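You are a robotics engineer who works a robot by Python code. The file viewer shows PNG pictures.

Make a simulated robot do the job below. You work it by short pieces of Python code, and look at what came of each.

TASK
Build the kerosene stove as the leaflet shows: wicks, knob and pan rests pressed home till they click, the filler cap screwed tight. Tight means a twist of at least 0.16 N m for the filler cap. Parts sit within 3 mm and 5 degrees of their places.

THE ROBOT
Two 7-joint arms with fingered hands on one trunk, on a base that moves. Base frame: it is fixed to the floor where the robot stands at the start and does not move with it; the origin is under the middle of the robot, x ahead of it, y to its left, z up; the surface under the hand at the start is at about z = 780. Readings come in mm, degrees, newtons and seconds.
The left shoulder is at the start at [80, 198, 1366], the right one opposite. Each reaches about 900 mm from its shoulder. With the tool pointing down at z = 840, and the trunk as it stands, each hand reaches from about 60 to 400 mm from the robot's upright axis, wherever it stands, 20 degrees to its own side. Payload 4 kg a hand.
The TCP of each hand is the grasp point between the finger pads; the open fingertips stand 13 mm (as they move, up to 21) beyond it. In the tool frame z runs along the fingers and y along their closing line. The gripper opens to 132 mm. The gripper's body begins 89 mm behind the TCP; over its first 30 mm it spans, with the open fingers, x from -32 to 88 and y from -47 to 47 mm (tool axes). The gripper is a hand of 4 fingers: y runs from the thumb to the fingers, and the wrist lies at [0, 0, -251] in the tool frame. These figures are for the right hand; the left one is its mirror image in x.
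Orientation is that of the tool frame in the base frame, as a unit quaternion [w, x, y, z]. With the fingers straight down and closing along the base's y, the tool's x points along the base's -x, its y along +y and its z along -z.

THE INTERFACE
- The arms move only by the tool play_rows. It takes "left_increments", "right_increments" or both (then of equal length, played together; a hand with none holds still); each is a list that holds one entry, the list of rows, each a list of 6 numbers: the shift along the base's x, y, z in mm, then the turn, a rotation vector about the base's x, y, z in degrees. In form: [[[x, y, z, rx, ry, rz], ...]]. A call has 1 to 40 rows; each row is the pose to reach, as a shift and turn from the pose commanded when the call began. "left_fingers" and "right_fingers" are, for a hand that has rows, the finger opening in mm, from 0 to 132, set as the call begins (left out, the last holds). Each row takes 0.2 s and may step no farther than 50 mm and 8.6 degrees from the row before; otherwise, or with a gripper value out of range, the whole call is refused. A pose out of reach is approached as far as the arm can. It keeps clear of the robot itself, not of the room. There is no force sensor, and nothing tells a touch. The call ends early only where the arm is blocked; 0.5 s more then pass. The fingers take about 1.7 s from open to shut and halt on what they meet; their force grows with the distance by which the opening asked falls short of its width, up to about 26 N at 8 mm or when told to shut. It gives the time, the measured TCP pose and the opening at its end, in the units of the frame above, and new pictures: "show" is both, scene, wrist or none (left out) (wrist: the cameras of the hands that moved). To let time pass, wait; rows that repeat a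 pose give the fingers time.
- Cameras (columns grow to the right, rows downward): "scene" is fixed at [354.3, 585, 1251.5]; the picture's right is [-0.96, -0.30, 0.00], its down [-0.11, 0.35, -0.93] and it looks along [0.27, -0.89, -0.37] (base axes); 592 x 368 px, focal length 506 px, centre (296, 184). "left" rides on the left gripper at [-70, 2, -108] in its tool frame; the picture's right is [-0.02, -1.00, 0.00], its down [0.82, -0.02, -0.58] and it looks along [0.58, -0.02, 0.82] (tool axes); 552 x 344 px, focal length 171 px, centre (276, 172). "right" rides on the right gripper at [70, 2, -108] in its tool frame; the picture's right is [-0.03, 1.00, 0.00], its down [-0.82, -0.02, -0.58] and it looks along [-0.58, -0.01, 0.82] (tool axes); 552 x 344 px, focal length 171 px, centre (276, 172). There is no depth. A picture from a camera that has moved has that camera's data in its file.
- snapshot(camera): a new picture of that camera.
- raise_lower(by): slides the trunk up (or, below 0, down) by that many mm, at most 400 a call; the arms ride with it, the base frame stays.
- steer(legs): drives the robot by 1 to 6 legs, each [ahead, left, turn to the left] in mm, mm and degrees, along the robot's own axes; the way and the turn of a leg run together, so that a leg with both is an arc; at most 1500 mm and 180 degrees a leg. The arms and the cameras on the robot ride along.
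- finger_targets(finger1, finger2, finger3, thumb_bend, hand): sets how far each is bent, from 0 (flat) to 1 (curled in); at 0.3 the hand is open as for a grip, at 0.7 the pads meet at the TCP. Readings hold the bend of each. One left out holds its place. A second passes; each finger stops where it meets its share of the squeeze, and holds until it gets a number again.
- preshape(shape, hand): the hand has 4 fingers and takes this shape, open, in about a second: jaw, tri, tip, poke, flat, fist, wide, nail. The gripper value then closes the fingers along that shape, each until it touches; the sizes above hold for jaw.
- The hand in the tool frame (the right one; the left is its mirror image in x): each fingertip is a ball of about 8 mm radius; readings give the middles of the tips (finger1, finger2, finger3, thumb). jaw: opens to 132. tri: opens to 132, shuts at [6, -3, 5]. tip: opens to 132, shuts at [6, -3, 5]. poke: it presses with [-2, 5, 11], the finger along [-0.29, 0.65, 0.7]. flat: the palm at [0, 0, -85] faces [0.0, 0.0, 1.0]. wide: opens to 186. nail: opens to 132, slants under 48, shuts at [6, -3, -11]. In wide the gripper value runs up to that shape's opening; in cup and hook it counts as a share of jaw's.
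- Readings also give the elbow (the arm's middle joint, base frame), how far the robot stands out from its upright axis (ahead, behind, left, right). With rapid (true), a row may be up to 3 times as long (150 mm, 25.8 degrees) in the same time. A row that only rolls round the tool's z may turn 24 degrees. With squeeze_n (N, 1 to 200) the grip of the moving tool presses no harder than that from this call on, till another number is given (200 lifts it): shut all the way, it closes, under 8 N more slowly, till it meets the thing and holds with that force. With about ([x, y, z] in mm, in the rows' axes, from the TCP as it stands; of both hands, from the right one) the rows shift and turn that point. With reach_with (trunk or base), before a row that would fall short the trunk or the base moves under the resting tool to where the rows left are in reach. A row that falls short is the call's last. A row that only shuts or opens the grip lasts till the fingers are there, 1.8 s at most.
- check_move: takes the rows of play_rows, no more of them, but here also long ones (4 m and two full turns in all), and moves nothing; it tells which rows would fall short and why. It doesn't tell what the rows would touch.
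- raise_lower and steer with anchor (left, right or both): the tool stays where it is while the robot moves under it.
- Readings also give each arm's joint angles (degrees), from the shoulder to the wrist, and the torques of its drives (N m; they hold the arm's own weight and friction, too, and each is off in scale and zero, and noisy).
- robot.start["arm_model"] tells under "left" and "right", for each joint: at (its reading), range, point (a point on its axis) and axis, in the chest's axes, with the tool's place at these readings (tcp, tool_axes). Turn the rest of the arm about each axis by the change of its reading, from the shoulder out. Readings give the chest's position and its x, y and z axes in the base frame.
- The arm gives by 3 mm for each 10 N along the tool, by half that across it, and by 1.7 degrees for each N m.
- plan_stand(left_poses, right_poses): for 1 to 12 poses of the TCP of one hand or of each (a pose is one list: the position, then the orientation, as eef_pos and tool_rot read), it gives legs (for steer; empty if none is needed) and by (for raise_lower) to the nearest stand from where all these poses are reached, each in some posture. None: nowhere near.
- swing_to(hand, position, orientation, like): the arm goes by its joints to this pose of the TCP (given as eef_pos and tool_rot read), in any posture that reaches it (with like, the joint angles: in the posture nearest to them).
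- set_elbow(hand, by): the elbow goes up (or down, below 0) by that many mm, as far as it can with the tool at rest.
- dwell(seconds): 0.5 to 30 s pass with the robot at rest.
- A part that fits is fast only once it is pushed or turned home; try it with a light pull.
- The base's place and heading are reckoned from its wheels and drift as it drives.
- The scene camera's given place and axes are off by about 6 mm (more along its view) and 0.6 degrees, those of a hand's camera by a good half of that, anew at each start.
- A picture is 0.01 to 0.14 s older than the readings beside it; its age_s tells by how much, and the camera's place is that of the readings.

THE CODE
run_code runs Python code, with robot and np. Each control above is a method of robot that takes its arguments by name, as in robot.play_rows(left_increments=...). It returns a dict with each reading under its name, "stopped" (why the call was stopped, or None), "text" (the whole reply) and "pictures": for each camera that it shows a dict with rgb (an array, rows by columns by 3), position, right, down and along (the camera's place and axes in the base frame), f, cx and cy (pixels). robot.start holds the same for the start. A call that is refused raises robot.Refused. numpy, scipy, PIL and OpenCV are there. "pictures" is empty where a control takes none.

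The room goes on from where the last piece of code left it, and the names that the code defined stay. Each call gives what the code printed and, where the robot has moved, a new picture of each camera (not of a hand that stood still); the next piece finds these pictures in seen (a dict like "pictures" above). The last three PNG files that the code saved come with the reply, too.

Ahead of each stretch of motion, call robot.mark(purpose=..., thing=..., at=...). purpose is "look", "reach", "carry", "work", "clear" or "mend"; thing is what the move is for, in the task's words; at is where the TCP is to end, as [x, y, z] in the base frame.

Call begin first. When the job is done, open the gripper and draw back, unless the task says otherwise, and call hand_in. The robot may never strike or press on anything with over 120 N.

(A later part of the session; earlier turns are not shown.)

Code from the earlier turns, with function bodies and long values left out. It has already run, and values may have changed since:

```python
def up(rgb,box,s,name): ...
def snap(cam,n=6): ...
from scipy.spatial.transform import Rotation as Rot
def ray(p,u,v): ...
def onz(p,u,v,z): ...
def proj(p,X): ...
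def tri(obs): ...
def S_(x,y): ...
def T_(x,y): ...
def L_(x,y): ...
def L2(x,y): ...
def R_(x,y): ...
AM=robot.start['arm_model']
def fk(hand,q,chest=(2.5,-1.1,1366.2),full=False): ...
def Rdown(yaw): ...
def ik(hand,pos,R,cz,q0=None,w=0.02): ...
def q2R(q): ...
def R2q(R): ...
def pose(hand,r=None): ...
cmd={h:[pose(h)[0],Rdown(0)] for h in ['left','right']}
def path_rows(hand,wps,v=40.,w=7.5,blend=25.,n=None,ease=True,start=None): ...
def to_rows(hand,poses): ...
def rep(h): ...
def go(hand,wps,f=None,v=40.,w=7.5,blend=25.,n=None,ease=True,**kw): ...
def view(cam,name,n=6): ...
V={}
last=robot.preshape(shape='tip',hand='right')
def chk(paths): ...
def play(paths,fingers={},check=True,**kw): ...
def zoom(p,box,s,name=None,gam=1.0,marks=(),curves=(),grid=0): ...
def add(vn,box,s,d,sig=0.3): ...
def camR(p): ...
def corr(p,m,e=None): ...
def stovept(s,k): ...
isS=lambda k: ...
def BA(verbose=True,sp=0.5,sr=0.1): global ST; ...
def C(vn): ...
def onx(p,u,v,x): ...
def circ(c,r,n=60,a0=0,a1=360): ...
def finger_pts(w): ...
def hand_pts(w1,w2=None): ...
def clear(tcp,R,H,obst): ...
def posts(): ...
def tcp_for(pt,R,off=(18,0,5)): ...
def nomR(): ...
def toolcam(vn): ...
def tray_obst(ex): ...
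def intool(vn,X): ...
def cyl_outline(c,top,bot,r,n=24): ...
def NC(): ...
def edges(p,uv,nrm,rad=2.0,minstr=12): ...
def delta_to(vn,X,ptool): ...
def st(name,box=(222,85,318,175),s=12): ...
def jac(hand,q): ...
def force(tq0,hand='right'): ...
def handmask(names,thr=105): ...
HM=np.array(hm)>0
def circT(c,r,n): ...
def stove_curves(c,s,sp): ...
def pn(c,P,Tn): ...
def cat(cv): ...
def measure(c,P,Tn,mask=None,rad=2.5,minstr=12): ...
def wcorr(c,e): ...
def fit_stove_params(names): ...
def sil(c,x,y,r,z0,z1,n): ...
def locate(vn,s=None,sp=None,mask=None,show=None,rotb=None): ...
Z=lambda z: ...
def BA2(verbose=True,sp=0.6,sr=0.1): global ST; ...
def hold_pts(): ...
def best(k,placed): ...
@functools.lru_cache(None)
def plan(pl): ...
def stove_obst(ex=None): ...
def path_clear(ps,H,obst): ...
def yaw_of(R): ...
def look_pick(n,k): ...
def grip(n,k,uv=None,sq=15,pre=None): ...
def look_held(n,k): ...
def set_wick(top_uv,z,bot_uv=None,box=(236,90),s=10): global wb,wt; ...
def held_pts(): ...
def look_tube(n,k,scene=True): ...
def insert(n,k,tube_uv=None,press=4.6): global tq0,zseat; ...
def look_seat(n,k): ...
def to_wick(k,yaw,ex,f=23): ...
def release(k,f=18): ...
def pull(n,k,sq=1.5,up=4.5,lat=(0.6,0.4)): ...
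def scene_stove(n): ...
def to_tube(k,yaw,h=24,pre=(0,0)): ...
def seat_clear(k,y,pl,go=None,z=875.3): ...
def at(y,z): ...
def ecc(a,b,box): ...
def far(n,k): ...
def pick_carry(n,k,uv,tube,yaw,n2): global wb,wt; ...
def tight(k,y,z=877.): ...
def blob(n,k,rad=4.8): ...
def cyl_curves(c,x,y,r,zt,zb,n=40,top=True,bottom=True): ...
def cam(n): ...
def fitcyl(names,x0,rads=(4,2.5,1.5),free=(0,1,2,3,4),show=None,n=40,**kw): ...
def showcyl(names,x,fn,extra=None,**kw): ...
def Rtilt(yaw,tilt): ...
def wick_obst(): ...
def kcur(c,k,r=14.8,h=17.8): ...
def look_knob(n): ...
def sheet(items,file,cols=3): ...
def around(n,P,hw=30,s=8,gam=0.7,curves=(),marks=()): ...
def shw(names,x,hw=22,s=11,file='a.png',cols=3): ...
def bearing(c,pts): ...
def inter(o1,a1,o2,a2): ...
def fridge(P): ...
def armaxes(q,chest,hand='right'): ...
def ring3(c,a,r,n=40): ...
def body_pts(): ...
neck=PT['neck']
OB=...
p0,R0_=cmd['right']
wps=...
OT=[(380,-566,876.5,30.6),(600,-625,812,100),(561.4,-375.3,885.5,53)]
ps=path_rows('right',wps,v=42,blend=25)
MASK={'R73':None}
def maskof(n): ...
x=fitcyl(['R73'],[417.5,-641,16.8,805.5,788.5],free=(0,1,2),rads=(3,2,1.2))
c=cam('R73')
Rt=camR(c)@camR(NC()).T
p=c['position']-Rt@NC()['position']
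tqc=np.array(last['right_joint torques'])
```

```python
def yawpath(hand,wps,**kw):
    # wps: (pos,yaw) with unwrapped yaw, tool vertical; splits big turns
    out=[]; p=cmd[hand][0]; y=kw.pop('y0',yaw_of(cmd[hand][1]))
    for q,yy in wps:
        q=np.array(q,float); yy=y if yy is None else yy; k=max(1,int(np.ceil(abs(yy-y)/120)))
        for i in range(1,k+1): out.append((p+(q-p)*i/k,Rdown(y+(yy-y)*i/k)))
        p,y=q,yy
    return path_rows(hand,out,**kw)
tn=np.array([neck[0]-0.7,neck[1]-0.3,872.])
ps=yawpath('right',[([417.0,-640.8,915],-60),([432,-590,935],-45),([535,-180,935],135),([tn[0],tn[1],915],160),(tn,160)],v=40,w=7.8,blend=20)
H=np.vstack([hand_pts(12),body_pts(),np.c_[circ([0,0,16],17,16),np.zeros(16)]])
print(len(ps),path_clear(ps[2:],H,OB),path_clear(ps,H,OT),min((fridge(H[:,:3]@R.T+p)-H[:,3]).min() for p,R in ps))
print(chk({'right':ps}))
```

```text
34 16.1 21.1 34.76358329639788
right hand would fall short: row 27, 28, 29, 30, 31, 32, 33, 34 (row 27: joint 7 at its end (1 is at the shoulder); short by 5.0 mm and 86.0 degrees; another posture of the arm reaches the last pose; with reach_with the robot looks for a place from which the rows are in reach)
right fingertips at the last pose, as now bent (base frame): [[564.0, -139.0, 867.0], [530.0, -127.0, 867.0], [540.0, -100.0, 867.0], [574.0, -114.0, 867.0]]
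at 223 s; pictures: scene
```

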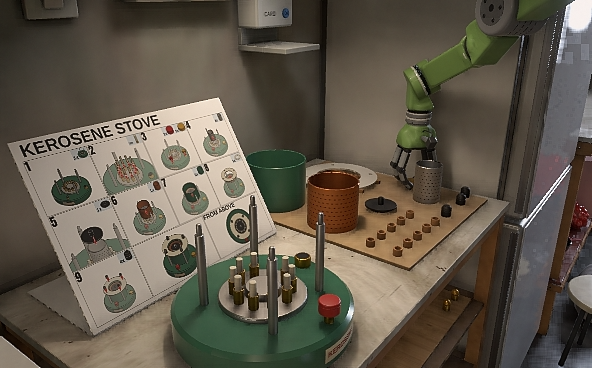

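```python
print(last['right_joint angles'],AM['right']['range'],last["right joints allow a turn about the tool's z of"],last['chest position'],last['right_elbow'])
for n in ['R0','R3','R7','R40','R60','R61','R64','R71','R73']:
    print(n,np.round(V[n]['read']['right_joint angles']),round(yaw_of(V[n]['tR'])),V[n]['tp'],V[n]['read']['chest position'][2])
```

```text
[52.8, 61.2, -12.2, 14.9, 159.0, 75.1, 76.3] [[-107.0, 107.0], [-66.0, 124.0], [-26.0, 95.0], [2.0, 147.0], [-164.0, 164.0], [-164.0, 164.0], [-172.0, 172.0]] [90.0, -240.0] [2.8, -2.0, 1387.2] [259.8, -436.3, 1224.3]
R0 [ 47. -40.  86.  72. 106. 164. -31.] 0 [ 303.  -435.  1005.9] 1366.2
R3 [ 22. -15.  42.  87. 116. 152.   4.] 0 [ 411.7 -332.   914.5] 1368.8
R7 [-23.  31.  12.  65. 128. 137. 101.] -40 [569.4  10.3 928. ] 1367.8
R40 [ -20.   32.   31.   22.  147.  104. -132.] -150 [604.4  -6.4 885.1] 1382.4
R60 [ 37.   6.  18.  72. 140. 119.  18.] -5 [ 423.5 -456.8  830.1] 1385.8
R61 [-16.  28.   6.  73. 128. 137. 108.] -54 [569.4 -59.3 924.5] 1386.3
R64 [ 17. -12.   4. 103. 152.  86.  73.] -25 [ 440.1 -324.   812.5] 1384.9
R71 [-37.   4.   9.  91. 127. 109. 105.] -16 [492.1  12.2 873.5] 1386.1
R73 [ 53.  44.  -1.  41. 149. 101.  66.] -60 [ 418.4 -641.6  847.4] 1387.0
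at 223 s; pictures: none, as the robot has not moved
```

```python
def to_rows(hand,poses):
    p0,R0=cmd[hand]; out=[]; prev=np.zeros(3)
    for p,R in poses:
        v=Rot.from_matrix(R@R0.T).as_rotvec(degrees=True); a=np.linalg.norm(v)
        if a>1e-6:
            v2=v/a*(a-360)
            if np.linalg.norm(v2-prev)<np.linalg.norm(v-prev): v=v2
        prev=v; out.append([round(float(x),3) for x in np.r_[p-p0,v]])
    return out
print([round(r[5]) for r in to_rows('right',ps)])
print(chk({'right':ps}))
```

```text
[0, 0, 0, 3, 11, 19, 26, 34, 42, 50, 57, 65, 73, 80, 88, 96, 103, 111, 119, 126, 134, 142, 150, 157, 165, 173, 180, 188, 196, 203, 211, 219, 220, 220]
every row is in reach
right fingertips at the last pose, as now bent (base frame): [[564.0, -139.0, 867.0], [530.0, -127.0, 867.0], [540.0, -100.0, 867.0], [574.0, -114.0, 867.0]]
at 223 s; pictures: scene
```

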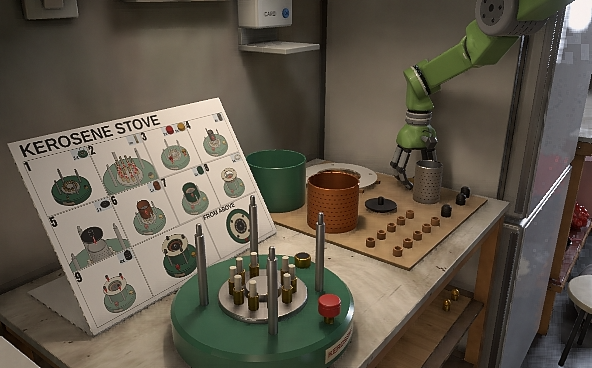

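```python
robot.mark(purpose='carry',thing='filler cap',at=list(tn))
play({'right':ps})
view('right','R75'); view('scene','S75')
tq0=np.array(last['right_joint torques'])
print(last['right_fingertips'],last['right_joint angles'],last['right_joint torques'])
p,Rt,c=locate('R75')
cs=C('S75')
ct=p+Rt@[0,0,-2.5]
zoom(V['R75'],(206,80,346,220),7,'a.png',gam=0.7,curves=[proj(c,circ(ct,17.2,50)),(proj(c,circ(ct-[0,0,18],17.2,50)),(255,255,0)),(proj(c,circ(neck,12.3,50)),(255,0,255)),(proj(c,circ(neck-[0,0,15],12.3,50)),(255,0,255))])
zoom(V['S75'],(275,215,335,285),14,'b.png',gam=0.7,curves=[proj(cs,cat(cyl_curves(cs,ct[0],ct[1],17.2,ct[2],ct[2]-18))[0]),(proj(cs,cat(cyl_curves(cs,neck[0],neck[1],12.3,neck[2],831))[0]),(255,0,255))])
```

```text
right t=230.8 pos [ 552.2 -119.9  871.3] err [ 0.5 -0.9 -0.7] roterr [0.34, -0.06, -0.28] w 12.4
[[18.6, 13.9, 4.1], [-17.9, 15.2, 4.9], [-18.7, -13.2, 5.1], [18.7, -11.4, 4.6]] [-9.2, 8.8, 35.2, 52.5, 140.2, 118.7, -100.7] [-0.5, 9.33, 16.75, 5.14, -0.21, -0.2, -0.02]
R75 e [ 0.77  2.93  3.03 -0.73  0.05 -0.05] n 95 med 0.19 tool [ 552.81 -118.34  874.18] tool-cmd [1.09 0.62 2.18]
at 231 s; pictures: scene, right, a.png, b.png
```

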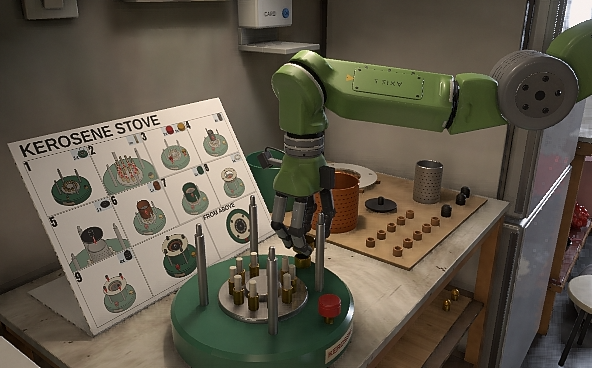

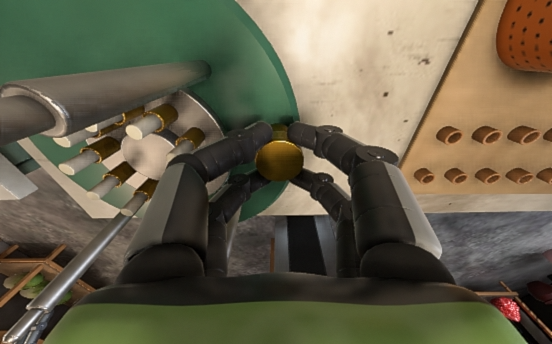

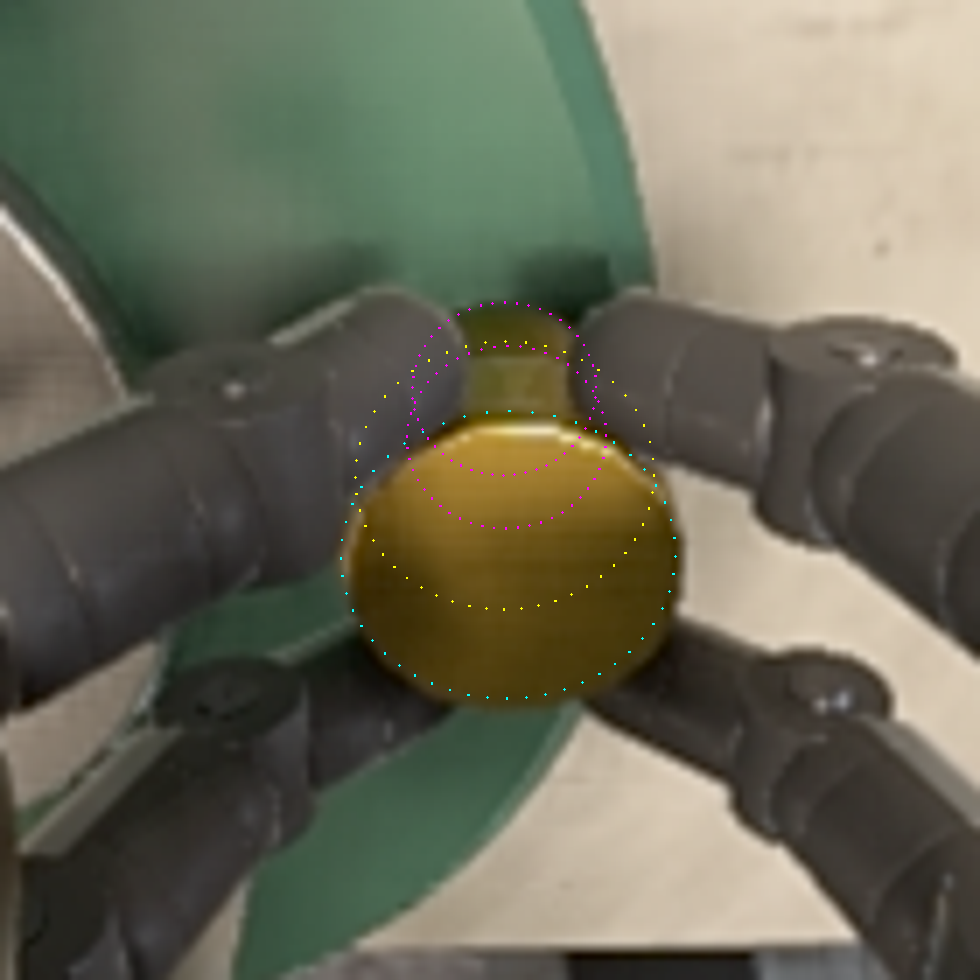

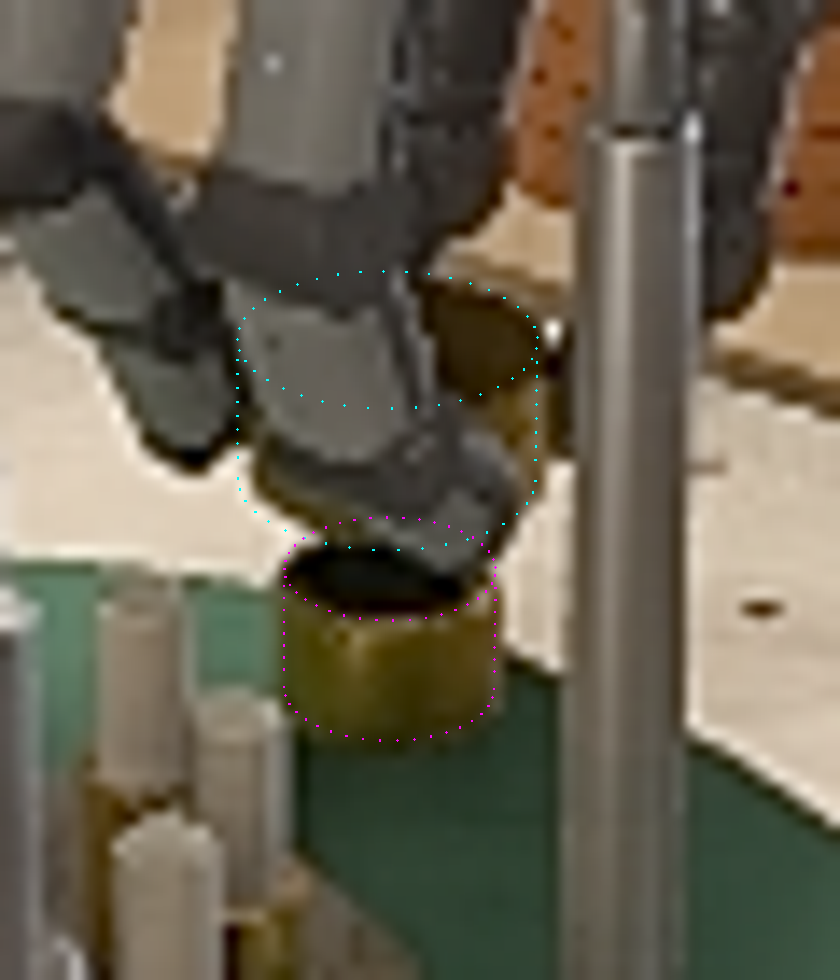

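```python
def look_cap(n):
    view('right',n); view('scene','S'+n[1:]); p,Rt,c=locate(n); cs=C('S'+n[1:]); ct=p+Rt@[-0.5,0.3,-3]
    print('F',force(tq0),'tq7',last['right_joint torques'][6],last['right_fingertips'])
    zoom(V[n],(206,80,346,220),7,'a.png',gam=0.7,curves=[proj(c,circ(ct,17,50)),(proj(c,circ(ct-[0,0,18],17,50)),(255,255,0)),(proj(c,circ(neck-[0,0,15],12.9,50)),(255,0,255))])
    zoom(V['S'+n[1:]],(275,215,335,285),14,'b.png',gam=0.7,curves=[proj(cs,cat(cyl_curves(cs,neck[0],neck[1],17,ct[2],ct[2]-18))[0]),(proj(cs,cat(cyl_curves(cs,neck[0],neck[1],12.9,neck[2],831))[0]),(255,0,255))])
robot.mark(purpose='carry',thing='filler cap',at=[552.3,-119.0,851])
go('right',[(np.array([552.3,-119.0,863.0]),None),(np.array([552.3,-119.0,851.0]),None)],v=5,blend=3)
look_cap('R76')
```

```text
right t=232.2 pos [ 552.  -118.2  854.6] err [-0.3  0.8  3.6] roterr [0.43, -0.19, -0.28] w 12.5
R76 e [ 0.03  3.38  2.67 -1.04 -0.01  0.08] n 81 med 0.15 tool [ 553.77 -117.27  856.25] tool-cmd [1.47 1.73 5.25]
F (array([-4.1,  1.2,  6.4]), 2.79352291742229) tq7 0.07 [[18.7, 12.9, 4.2], [-17.8, 15.1, 4.3], [-18.7, -13.2, 5.1], [18.8, -10.9, 3.7]]
at 232 s; pictures: scene, right, a.png, b.png
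```

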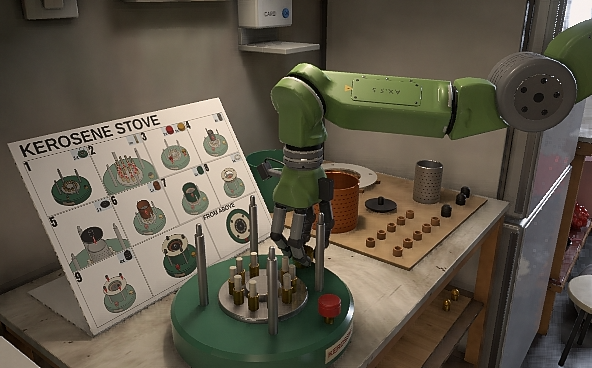

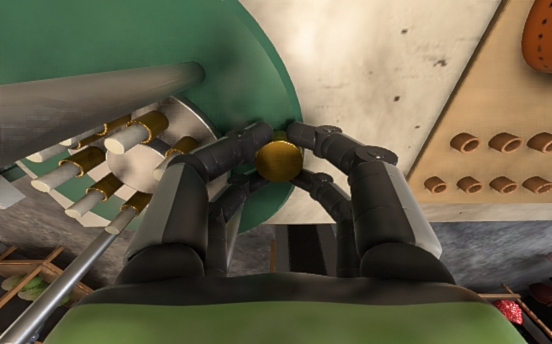

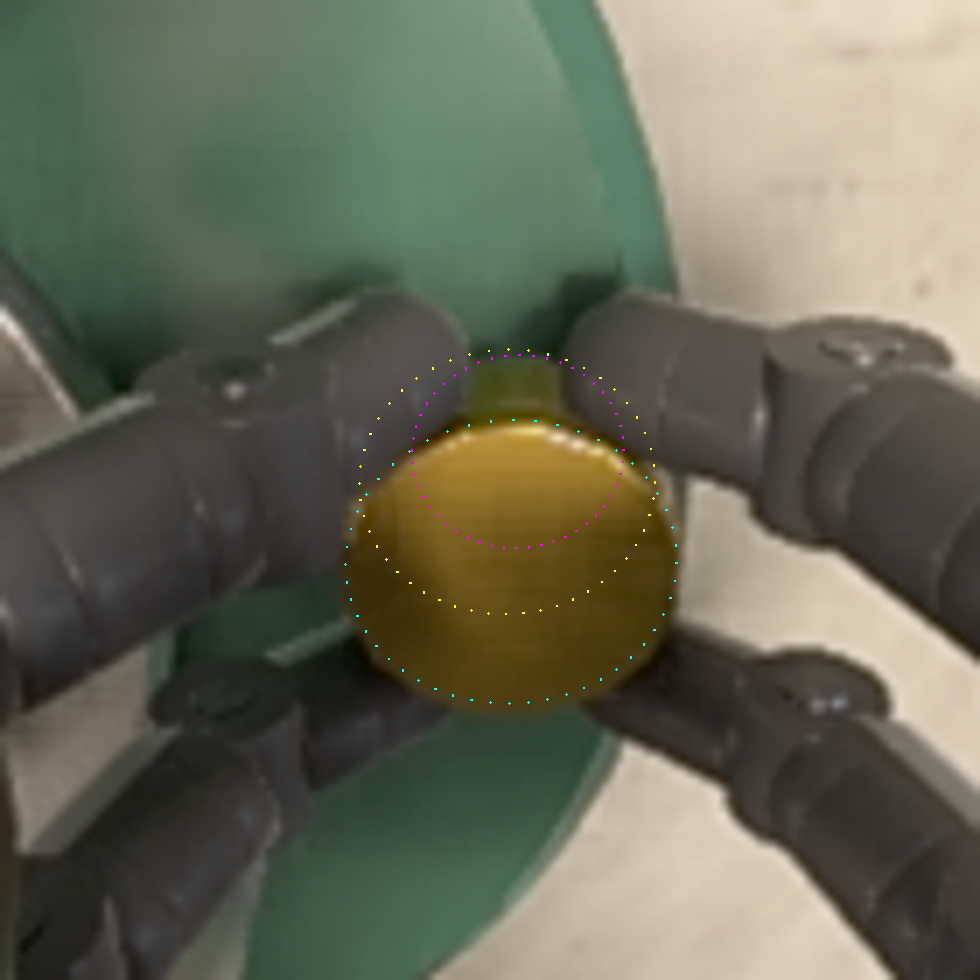

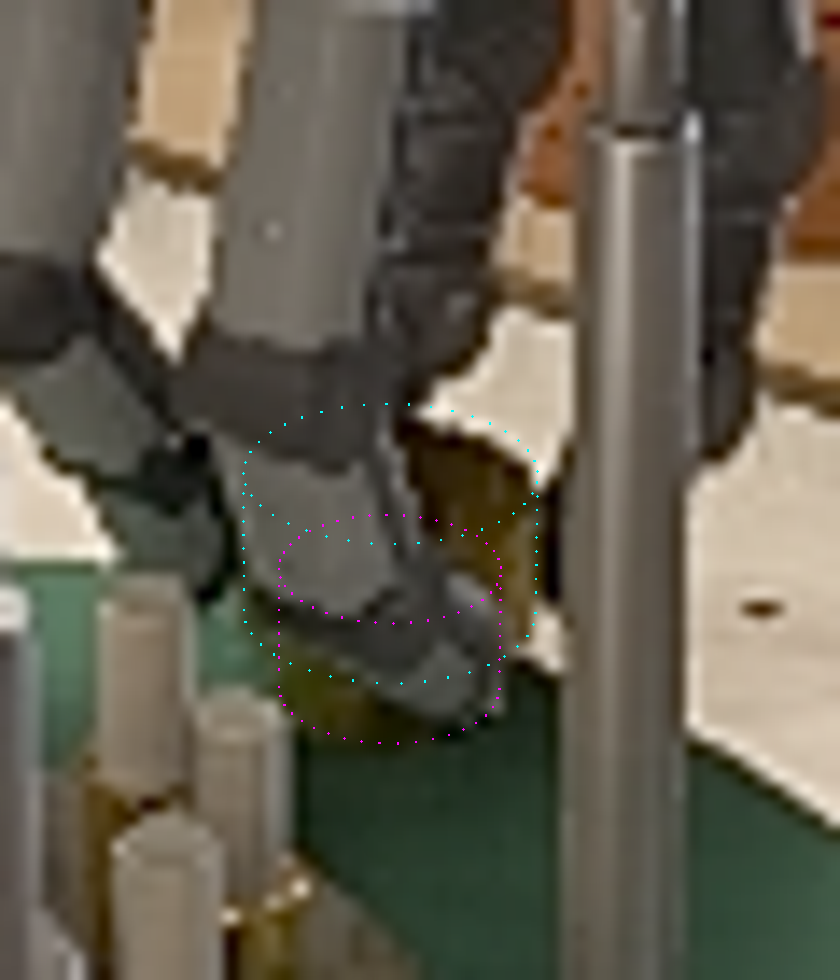

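```python
def tqs(n=12):
    T=[]
    for i in range(n):
        r=robot.snapshot(camera='scene'); T.append(r['right_joint torques'])
    T=np.array(T); return T.mean(0),T.std(0)
with np.printoptions(precision=3): print(tqs())
def roll(pos,y0,y1,w=12,f=None,**kw):
    n=max(1,int(np.ceil(abs(y1-y0)/w))); p0=cmd['right'][0]
    ps=[(p0+(np.array(pos)-p0)*(i/n),Rdown(y0+(y1-y0)*i/n)) for i in range(1,n+1)]
    return play({'right':ps},{'right':f},**kw)
robot.mark(purpose='work',thing='filler cap',at=[552.3,-119.0,851])
roll([552.3,-119.0,851.0],160,75,w=14.5)
with np.printoptions(precision=3): print(tqs())
look_cap('R77')
```

```text
Traceback (most recent call last):
  File "code120", line 7, in <module>
    with np.printoptions(precision=3): print(tqs())
                                             ~~~^^
  File "code120", line 5, in tqs
    r=robot.snapshot(camera='scene'); T.append(r['right_joint torques'])
                                               ~^^^^^^^^^^^^^^^^^^^^^^^
KeyError: 'right_joint torques'
at 232 s; pictures: none, as the robot has not moved
```

```python
def roll(pos,y0,y1,w=12,f=None,**kw):
    n=max(1,int(np.ceil(abs(y1-y0)/w))); p0=cmd['right'][0]
    ps=[(p0+(np.array(pos)-p0)*(i/n),Rdown(y0+(y1-y0)*i/n)) for i in range(1,n+1)]
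    return play({'right':ps},{'right':f},**kw)
print([ (n,V[n]['read']['right_joint torques'][6]) for n in list(V)[-40:] if n[0]=='R'])
robot.mark(purpose='work',thing='filler cap',at=[552.3,-119.0,851])
roll([552.3,-119.0,851.0],160,75,w=14.5)
look_cap('R77')
```

```text
[('R53', 0.02), ('R54', 0.04), ('R55', -0.02), ('R56', 0.09), ('R56h', 0.02), ('R57', 0.02), ('R58', 0.02), ('R59', -0.01), ('R60', 0.02), ('R60h', 0.09), ('R61', 0.01), ('R62', 0.04), ('R63', 0.0), ('R64', 0.03), ('R65', 0.04), ('R66', 0.03), ('R67', 0.04), ('R68', 0.05), ('R69', 0.07), ('R70', -0.03), ('R71', 0.0), ('R73', 0.03), ('R74', 0.03), ('R75', -0.02), ('R76', 0.07)]
right t=233.8 pos [ 553.3 -117.9  854. ] err [1.  1.1 3. ] roterr [0.05, -0.25, 0.05] w 12.5
R77 e [-0.51  0.51 -0.01  0.01  0.01  0.02] n 13 med 0.09 tool [ 552.82 -118.78  853.32] tool-cmd [0.52 0.22 2.32]
F (array([-1.5,  0.2,  4.8]), 4.3995512782036705) tq7 0.07 [[18.7, 12.9, 4.2], [-17.8, 15.1, 4.3], [-18.7, -13.2, 5.1], [18.8, -10.9, 3.7]]
at 234 s; pictures: scene, right, a.png, b.png
```

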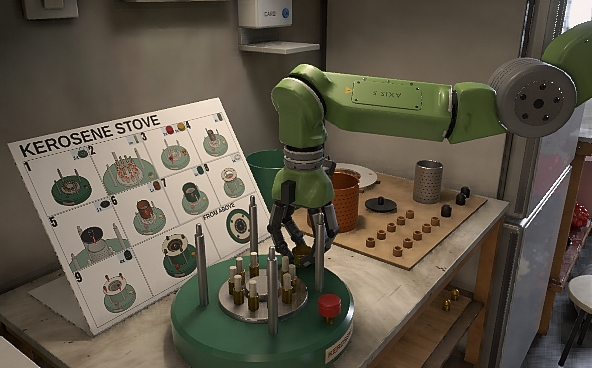

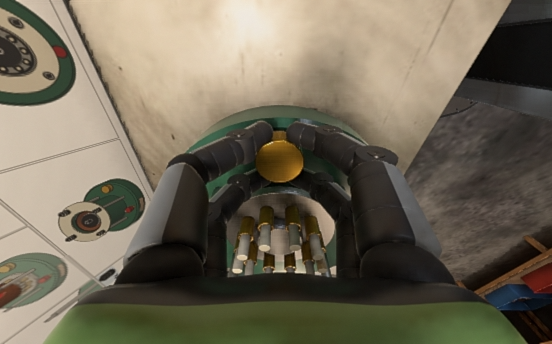

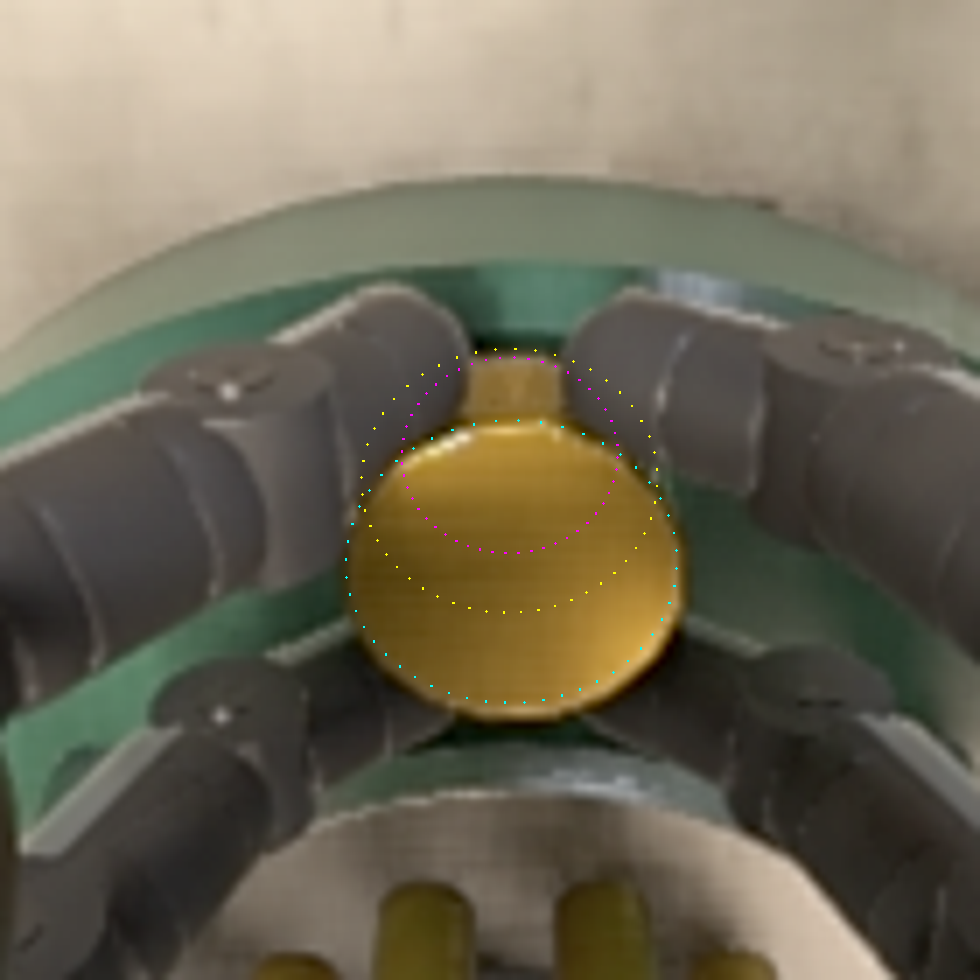

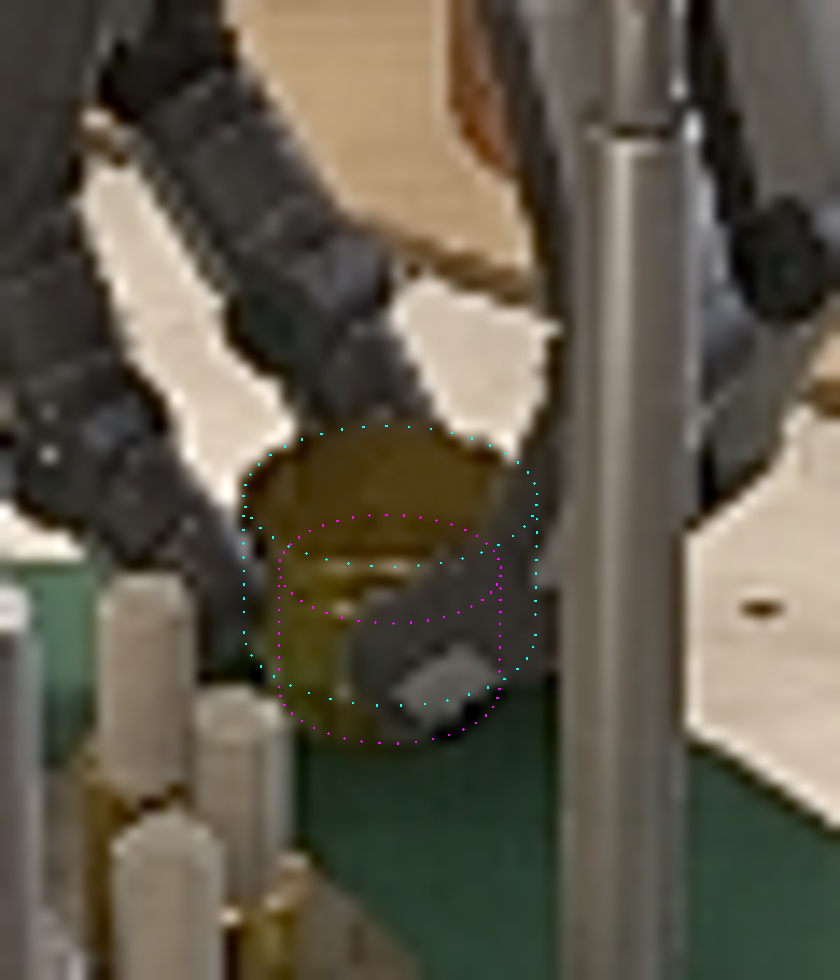

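```python
roll([552.3,-119.0,850.3],75,-10,w=14.5)
look_cap('R78')
```

```text
right t=235.4 pos [ 552.6 -118.4  852.1] err [0.3 0.6 1.8] roterr [-0.33, 0.14, 0.02] w 12.0
R78 e [-1.01  0.09 -0.36 -0.19 -0.01 -0.06] n 65 med 0.18 tool [ 551.46 -117.74  853.37] tool-cmd [-0.84  1.26  3.07]
F (array([-6.8, -0.8,  7.4]), 0.8982469330640405) tq7 0.09 [[18.7, 12.9, 4.2], [-17.8, 13.9, 3.4], [-18.7, -13.2, 5.1], [18.8, -10.9, 3.7]]
at 235 s; pictures: scene, right, a.png, b.png
```

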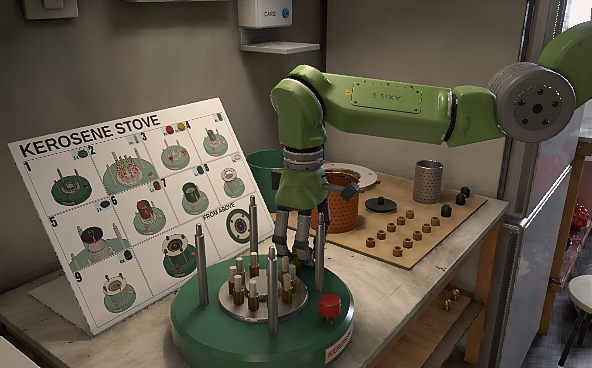

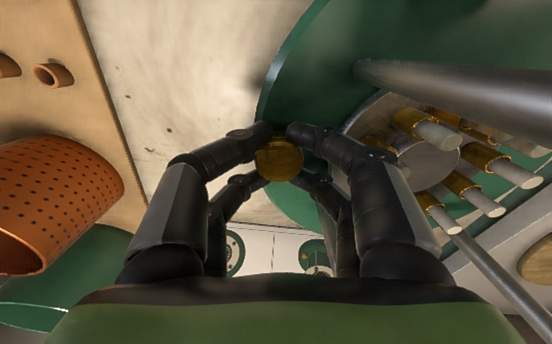

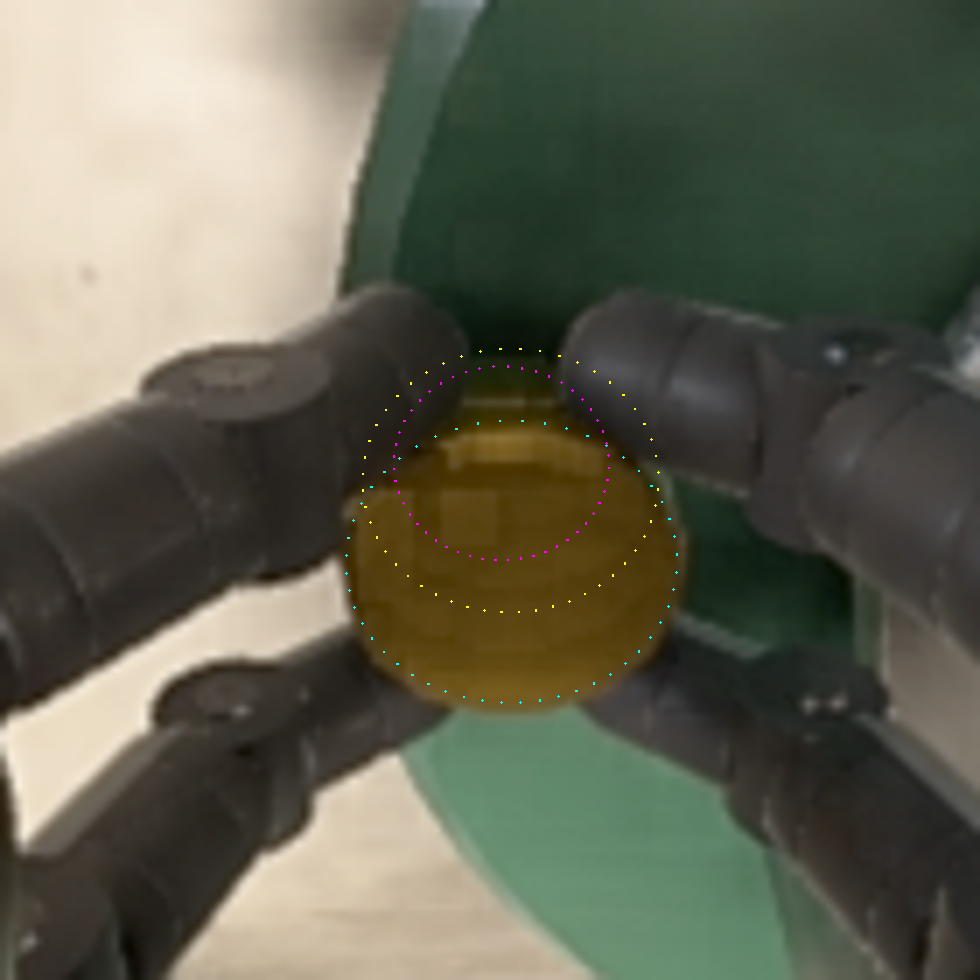

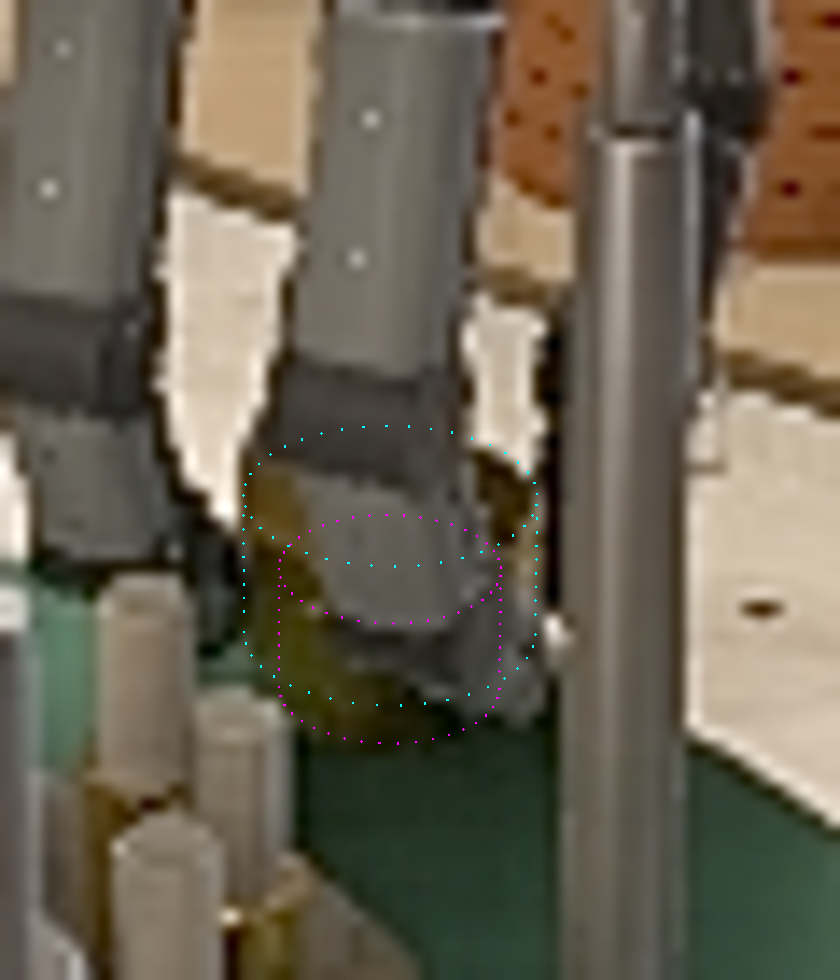

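```python
P_=np.array([552.3,-118.8,851.5])
robot.mark(purpose='work',thing='filler cap',at=list(P_))
go('right',[(P_,None)],f=32,n=1)
print(last['right_gripper_width'])
if last['right_gripper_width']<24: go('right',[(P_,None)],n=1)
roll(P_,-10,160,w=22)
view('right','R79'); view('scene','S79')
go('right',[(P_,None)],f=0,n=1,squeeze_n=8)
tq0=np.array(last['right_joint torques'])
roll(P_-[0,0,1.5],160,75,w=14.5)
look_cap('R80')
cs=C('S79'); zoom(V['S79'],(275,215,335,285),14,'c.png',gam=0.7,curves=[proj(cs,cat(cyl_curves(cs,neck[0],neck[1],17,855.5,837.5))[0])])
```

```text
right t=236.0 pos [ 554.1 -118.6  852. ] err [1.8 0.2 0.5] roterr [-0.45, 0.15, 0.24] w 24.8
24.8
right t=238.1 pos [ 552.3 -118.8  851.3] err [ 0.   0.  -0.2] roterr [0.04, 0.23, 0.19] w 32.2
right t=239.7 pos [ 553.  -119.5  850.7] err [ 0.7 -0.7 -0.8] roterr [-0.07, 0.25, 0.08] w 16.5
right t=241.3 pos [ 553.2 -119.4  850.4] err [ 0.9 -0.6  0.4] roterr [0.0, 0.0, -0.11] w 14.9
R80 e [-0.17  0.8   0.07  0.02  0.    0.01] n 10 med 0.08 tool [ 552.75 -118.32  851.26] tool-cmd [0.45 0.48 1.26]
F (array([-1.4,  2.1,  0.4]), -0.5396285020394808) tq7 0.01 [[18.4, 13.4, 4.9], [-17.7, 13.8, 5.2], [-18.3, -14.9, 3.5], [19.1, -13.9, 5.5]]
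at 241 s; pictures: scene, right, a.png, b.png, c.png
```

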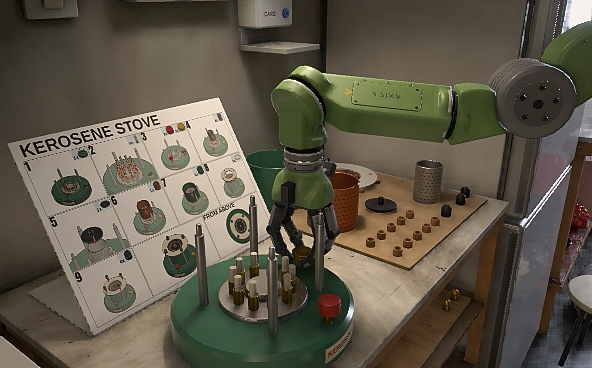

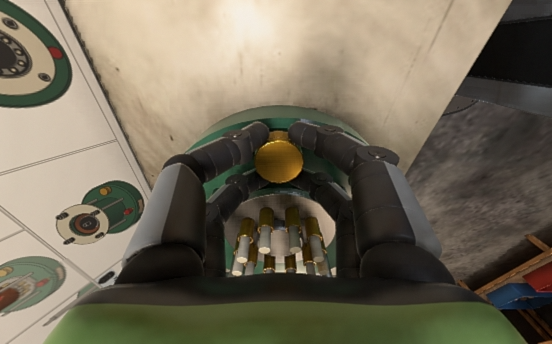

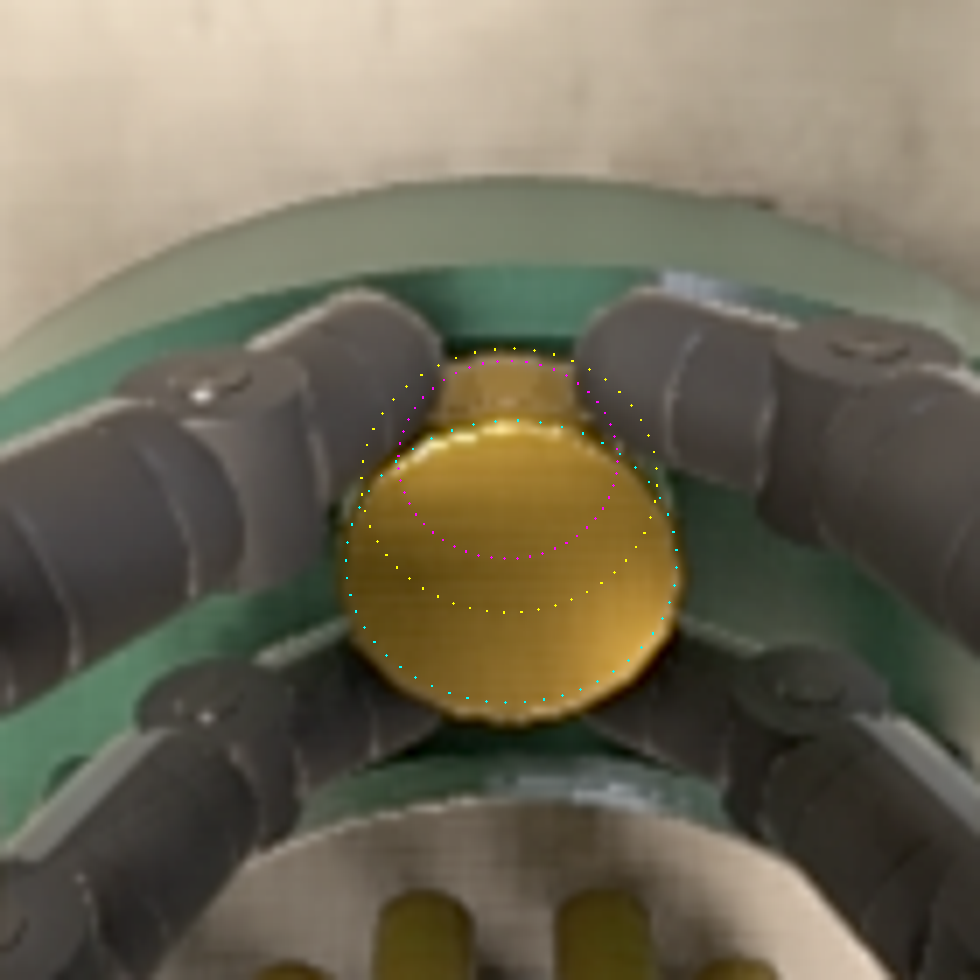

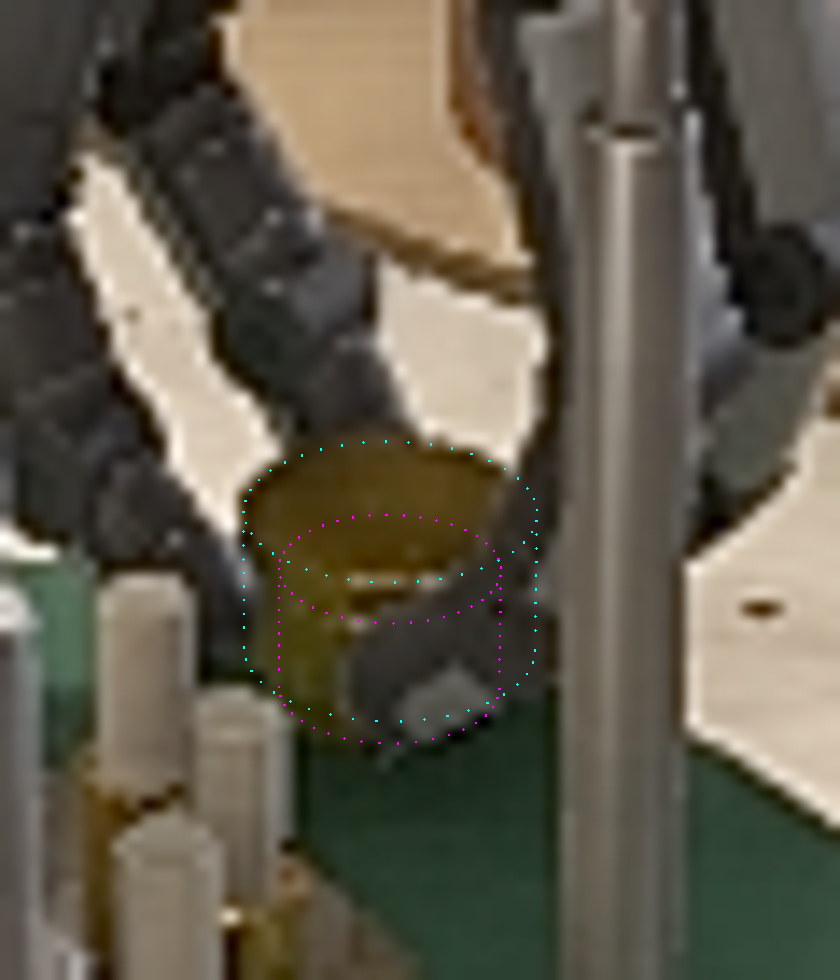

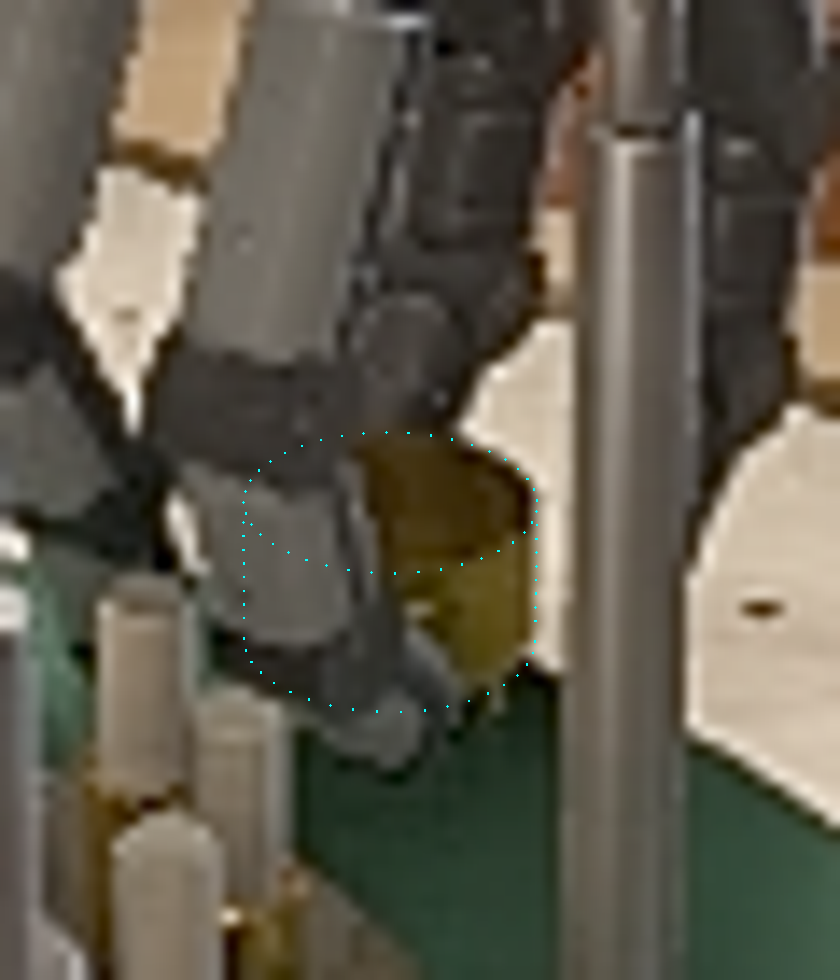

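```python
def t7(): return last['right_joint torques'][6]-0.03
z=850.0; y=75
for y1 in (32,-10):
    z-=0.4; roll([552.3,-118.8,z],y,y1,w=14.5); y=y1; print('yaw',y,'t7',round(t7(),2),last['right_gripper_width'])
    if abs(t7())>0.15: break
look_cap('R81')
```

```text
right t=242.4 pos [ 552.6 -117.5  849.1] err [ 0.3  1.3 -0.5] roterr [-0.11, -0.03, -0.2] w 14.5
yaw 32 t7 0.04 14.5
right t=243.7 pos [ 552.9 -117.9  850.6] err [0.6 0.9 1.4] roterr [0.0, 0.0, -0.21] w 14.9
yaw -10 t7 0.0 14.9
R81 e [-0.33  1.64  0.67 -0.42 -0.   -0.03] n 75 med 0.21 tool [ 552.01 -117.46  851.22] tool-cmd [-0.29  1.34  2.02]
F (array([-5.2,  1.1,  3.6]), -1.1624984071695739) tq7 0.03 [[18.1, 14.2, 4.0], [-17.4, 14.2, 4.1], [-18.3, -14.9, 3.5], [19.7, -12.7, 4.6]]
at 244 s; pictures: scene, right, a.png, b.png
```

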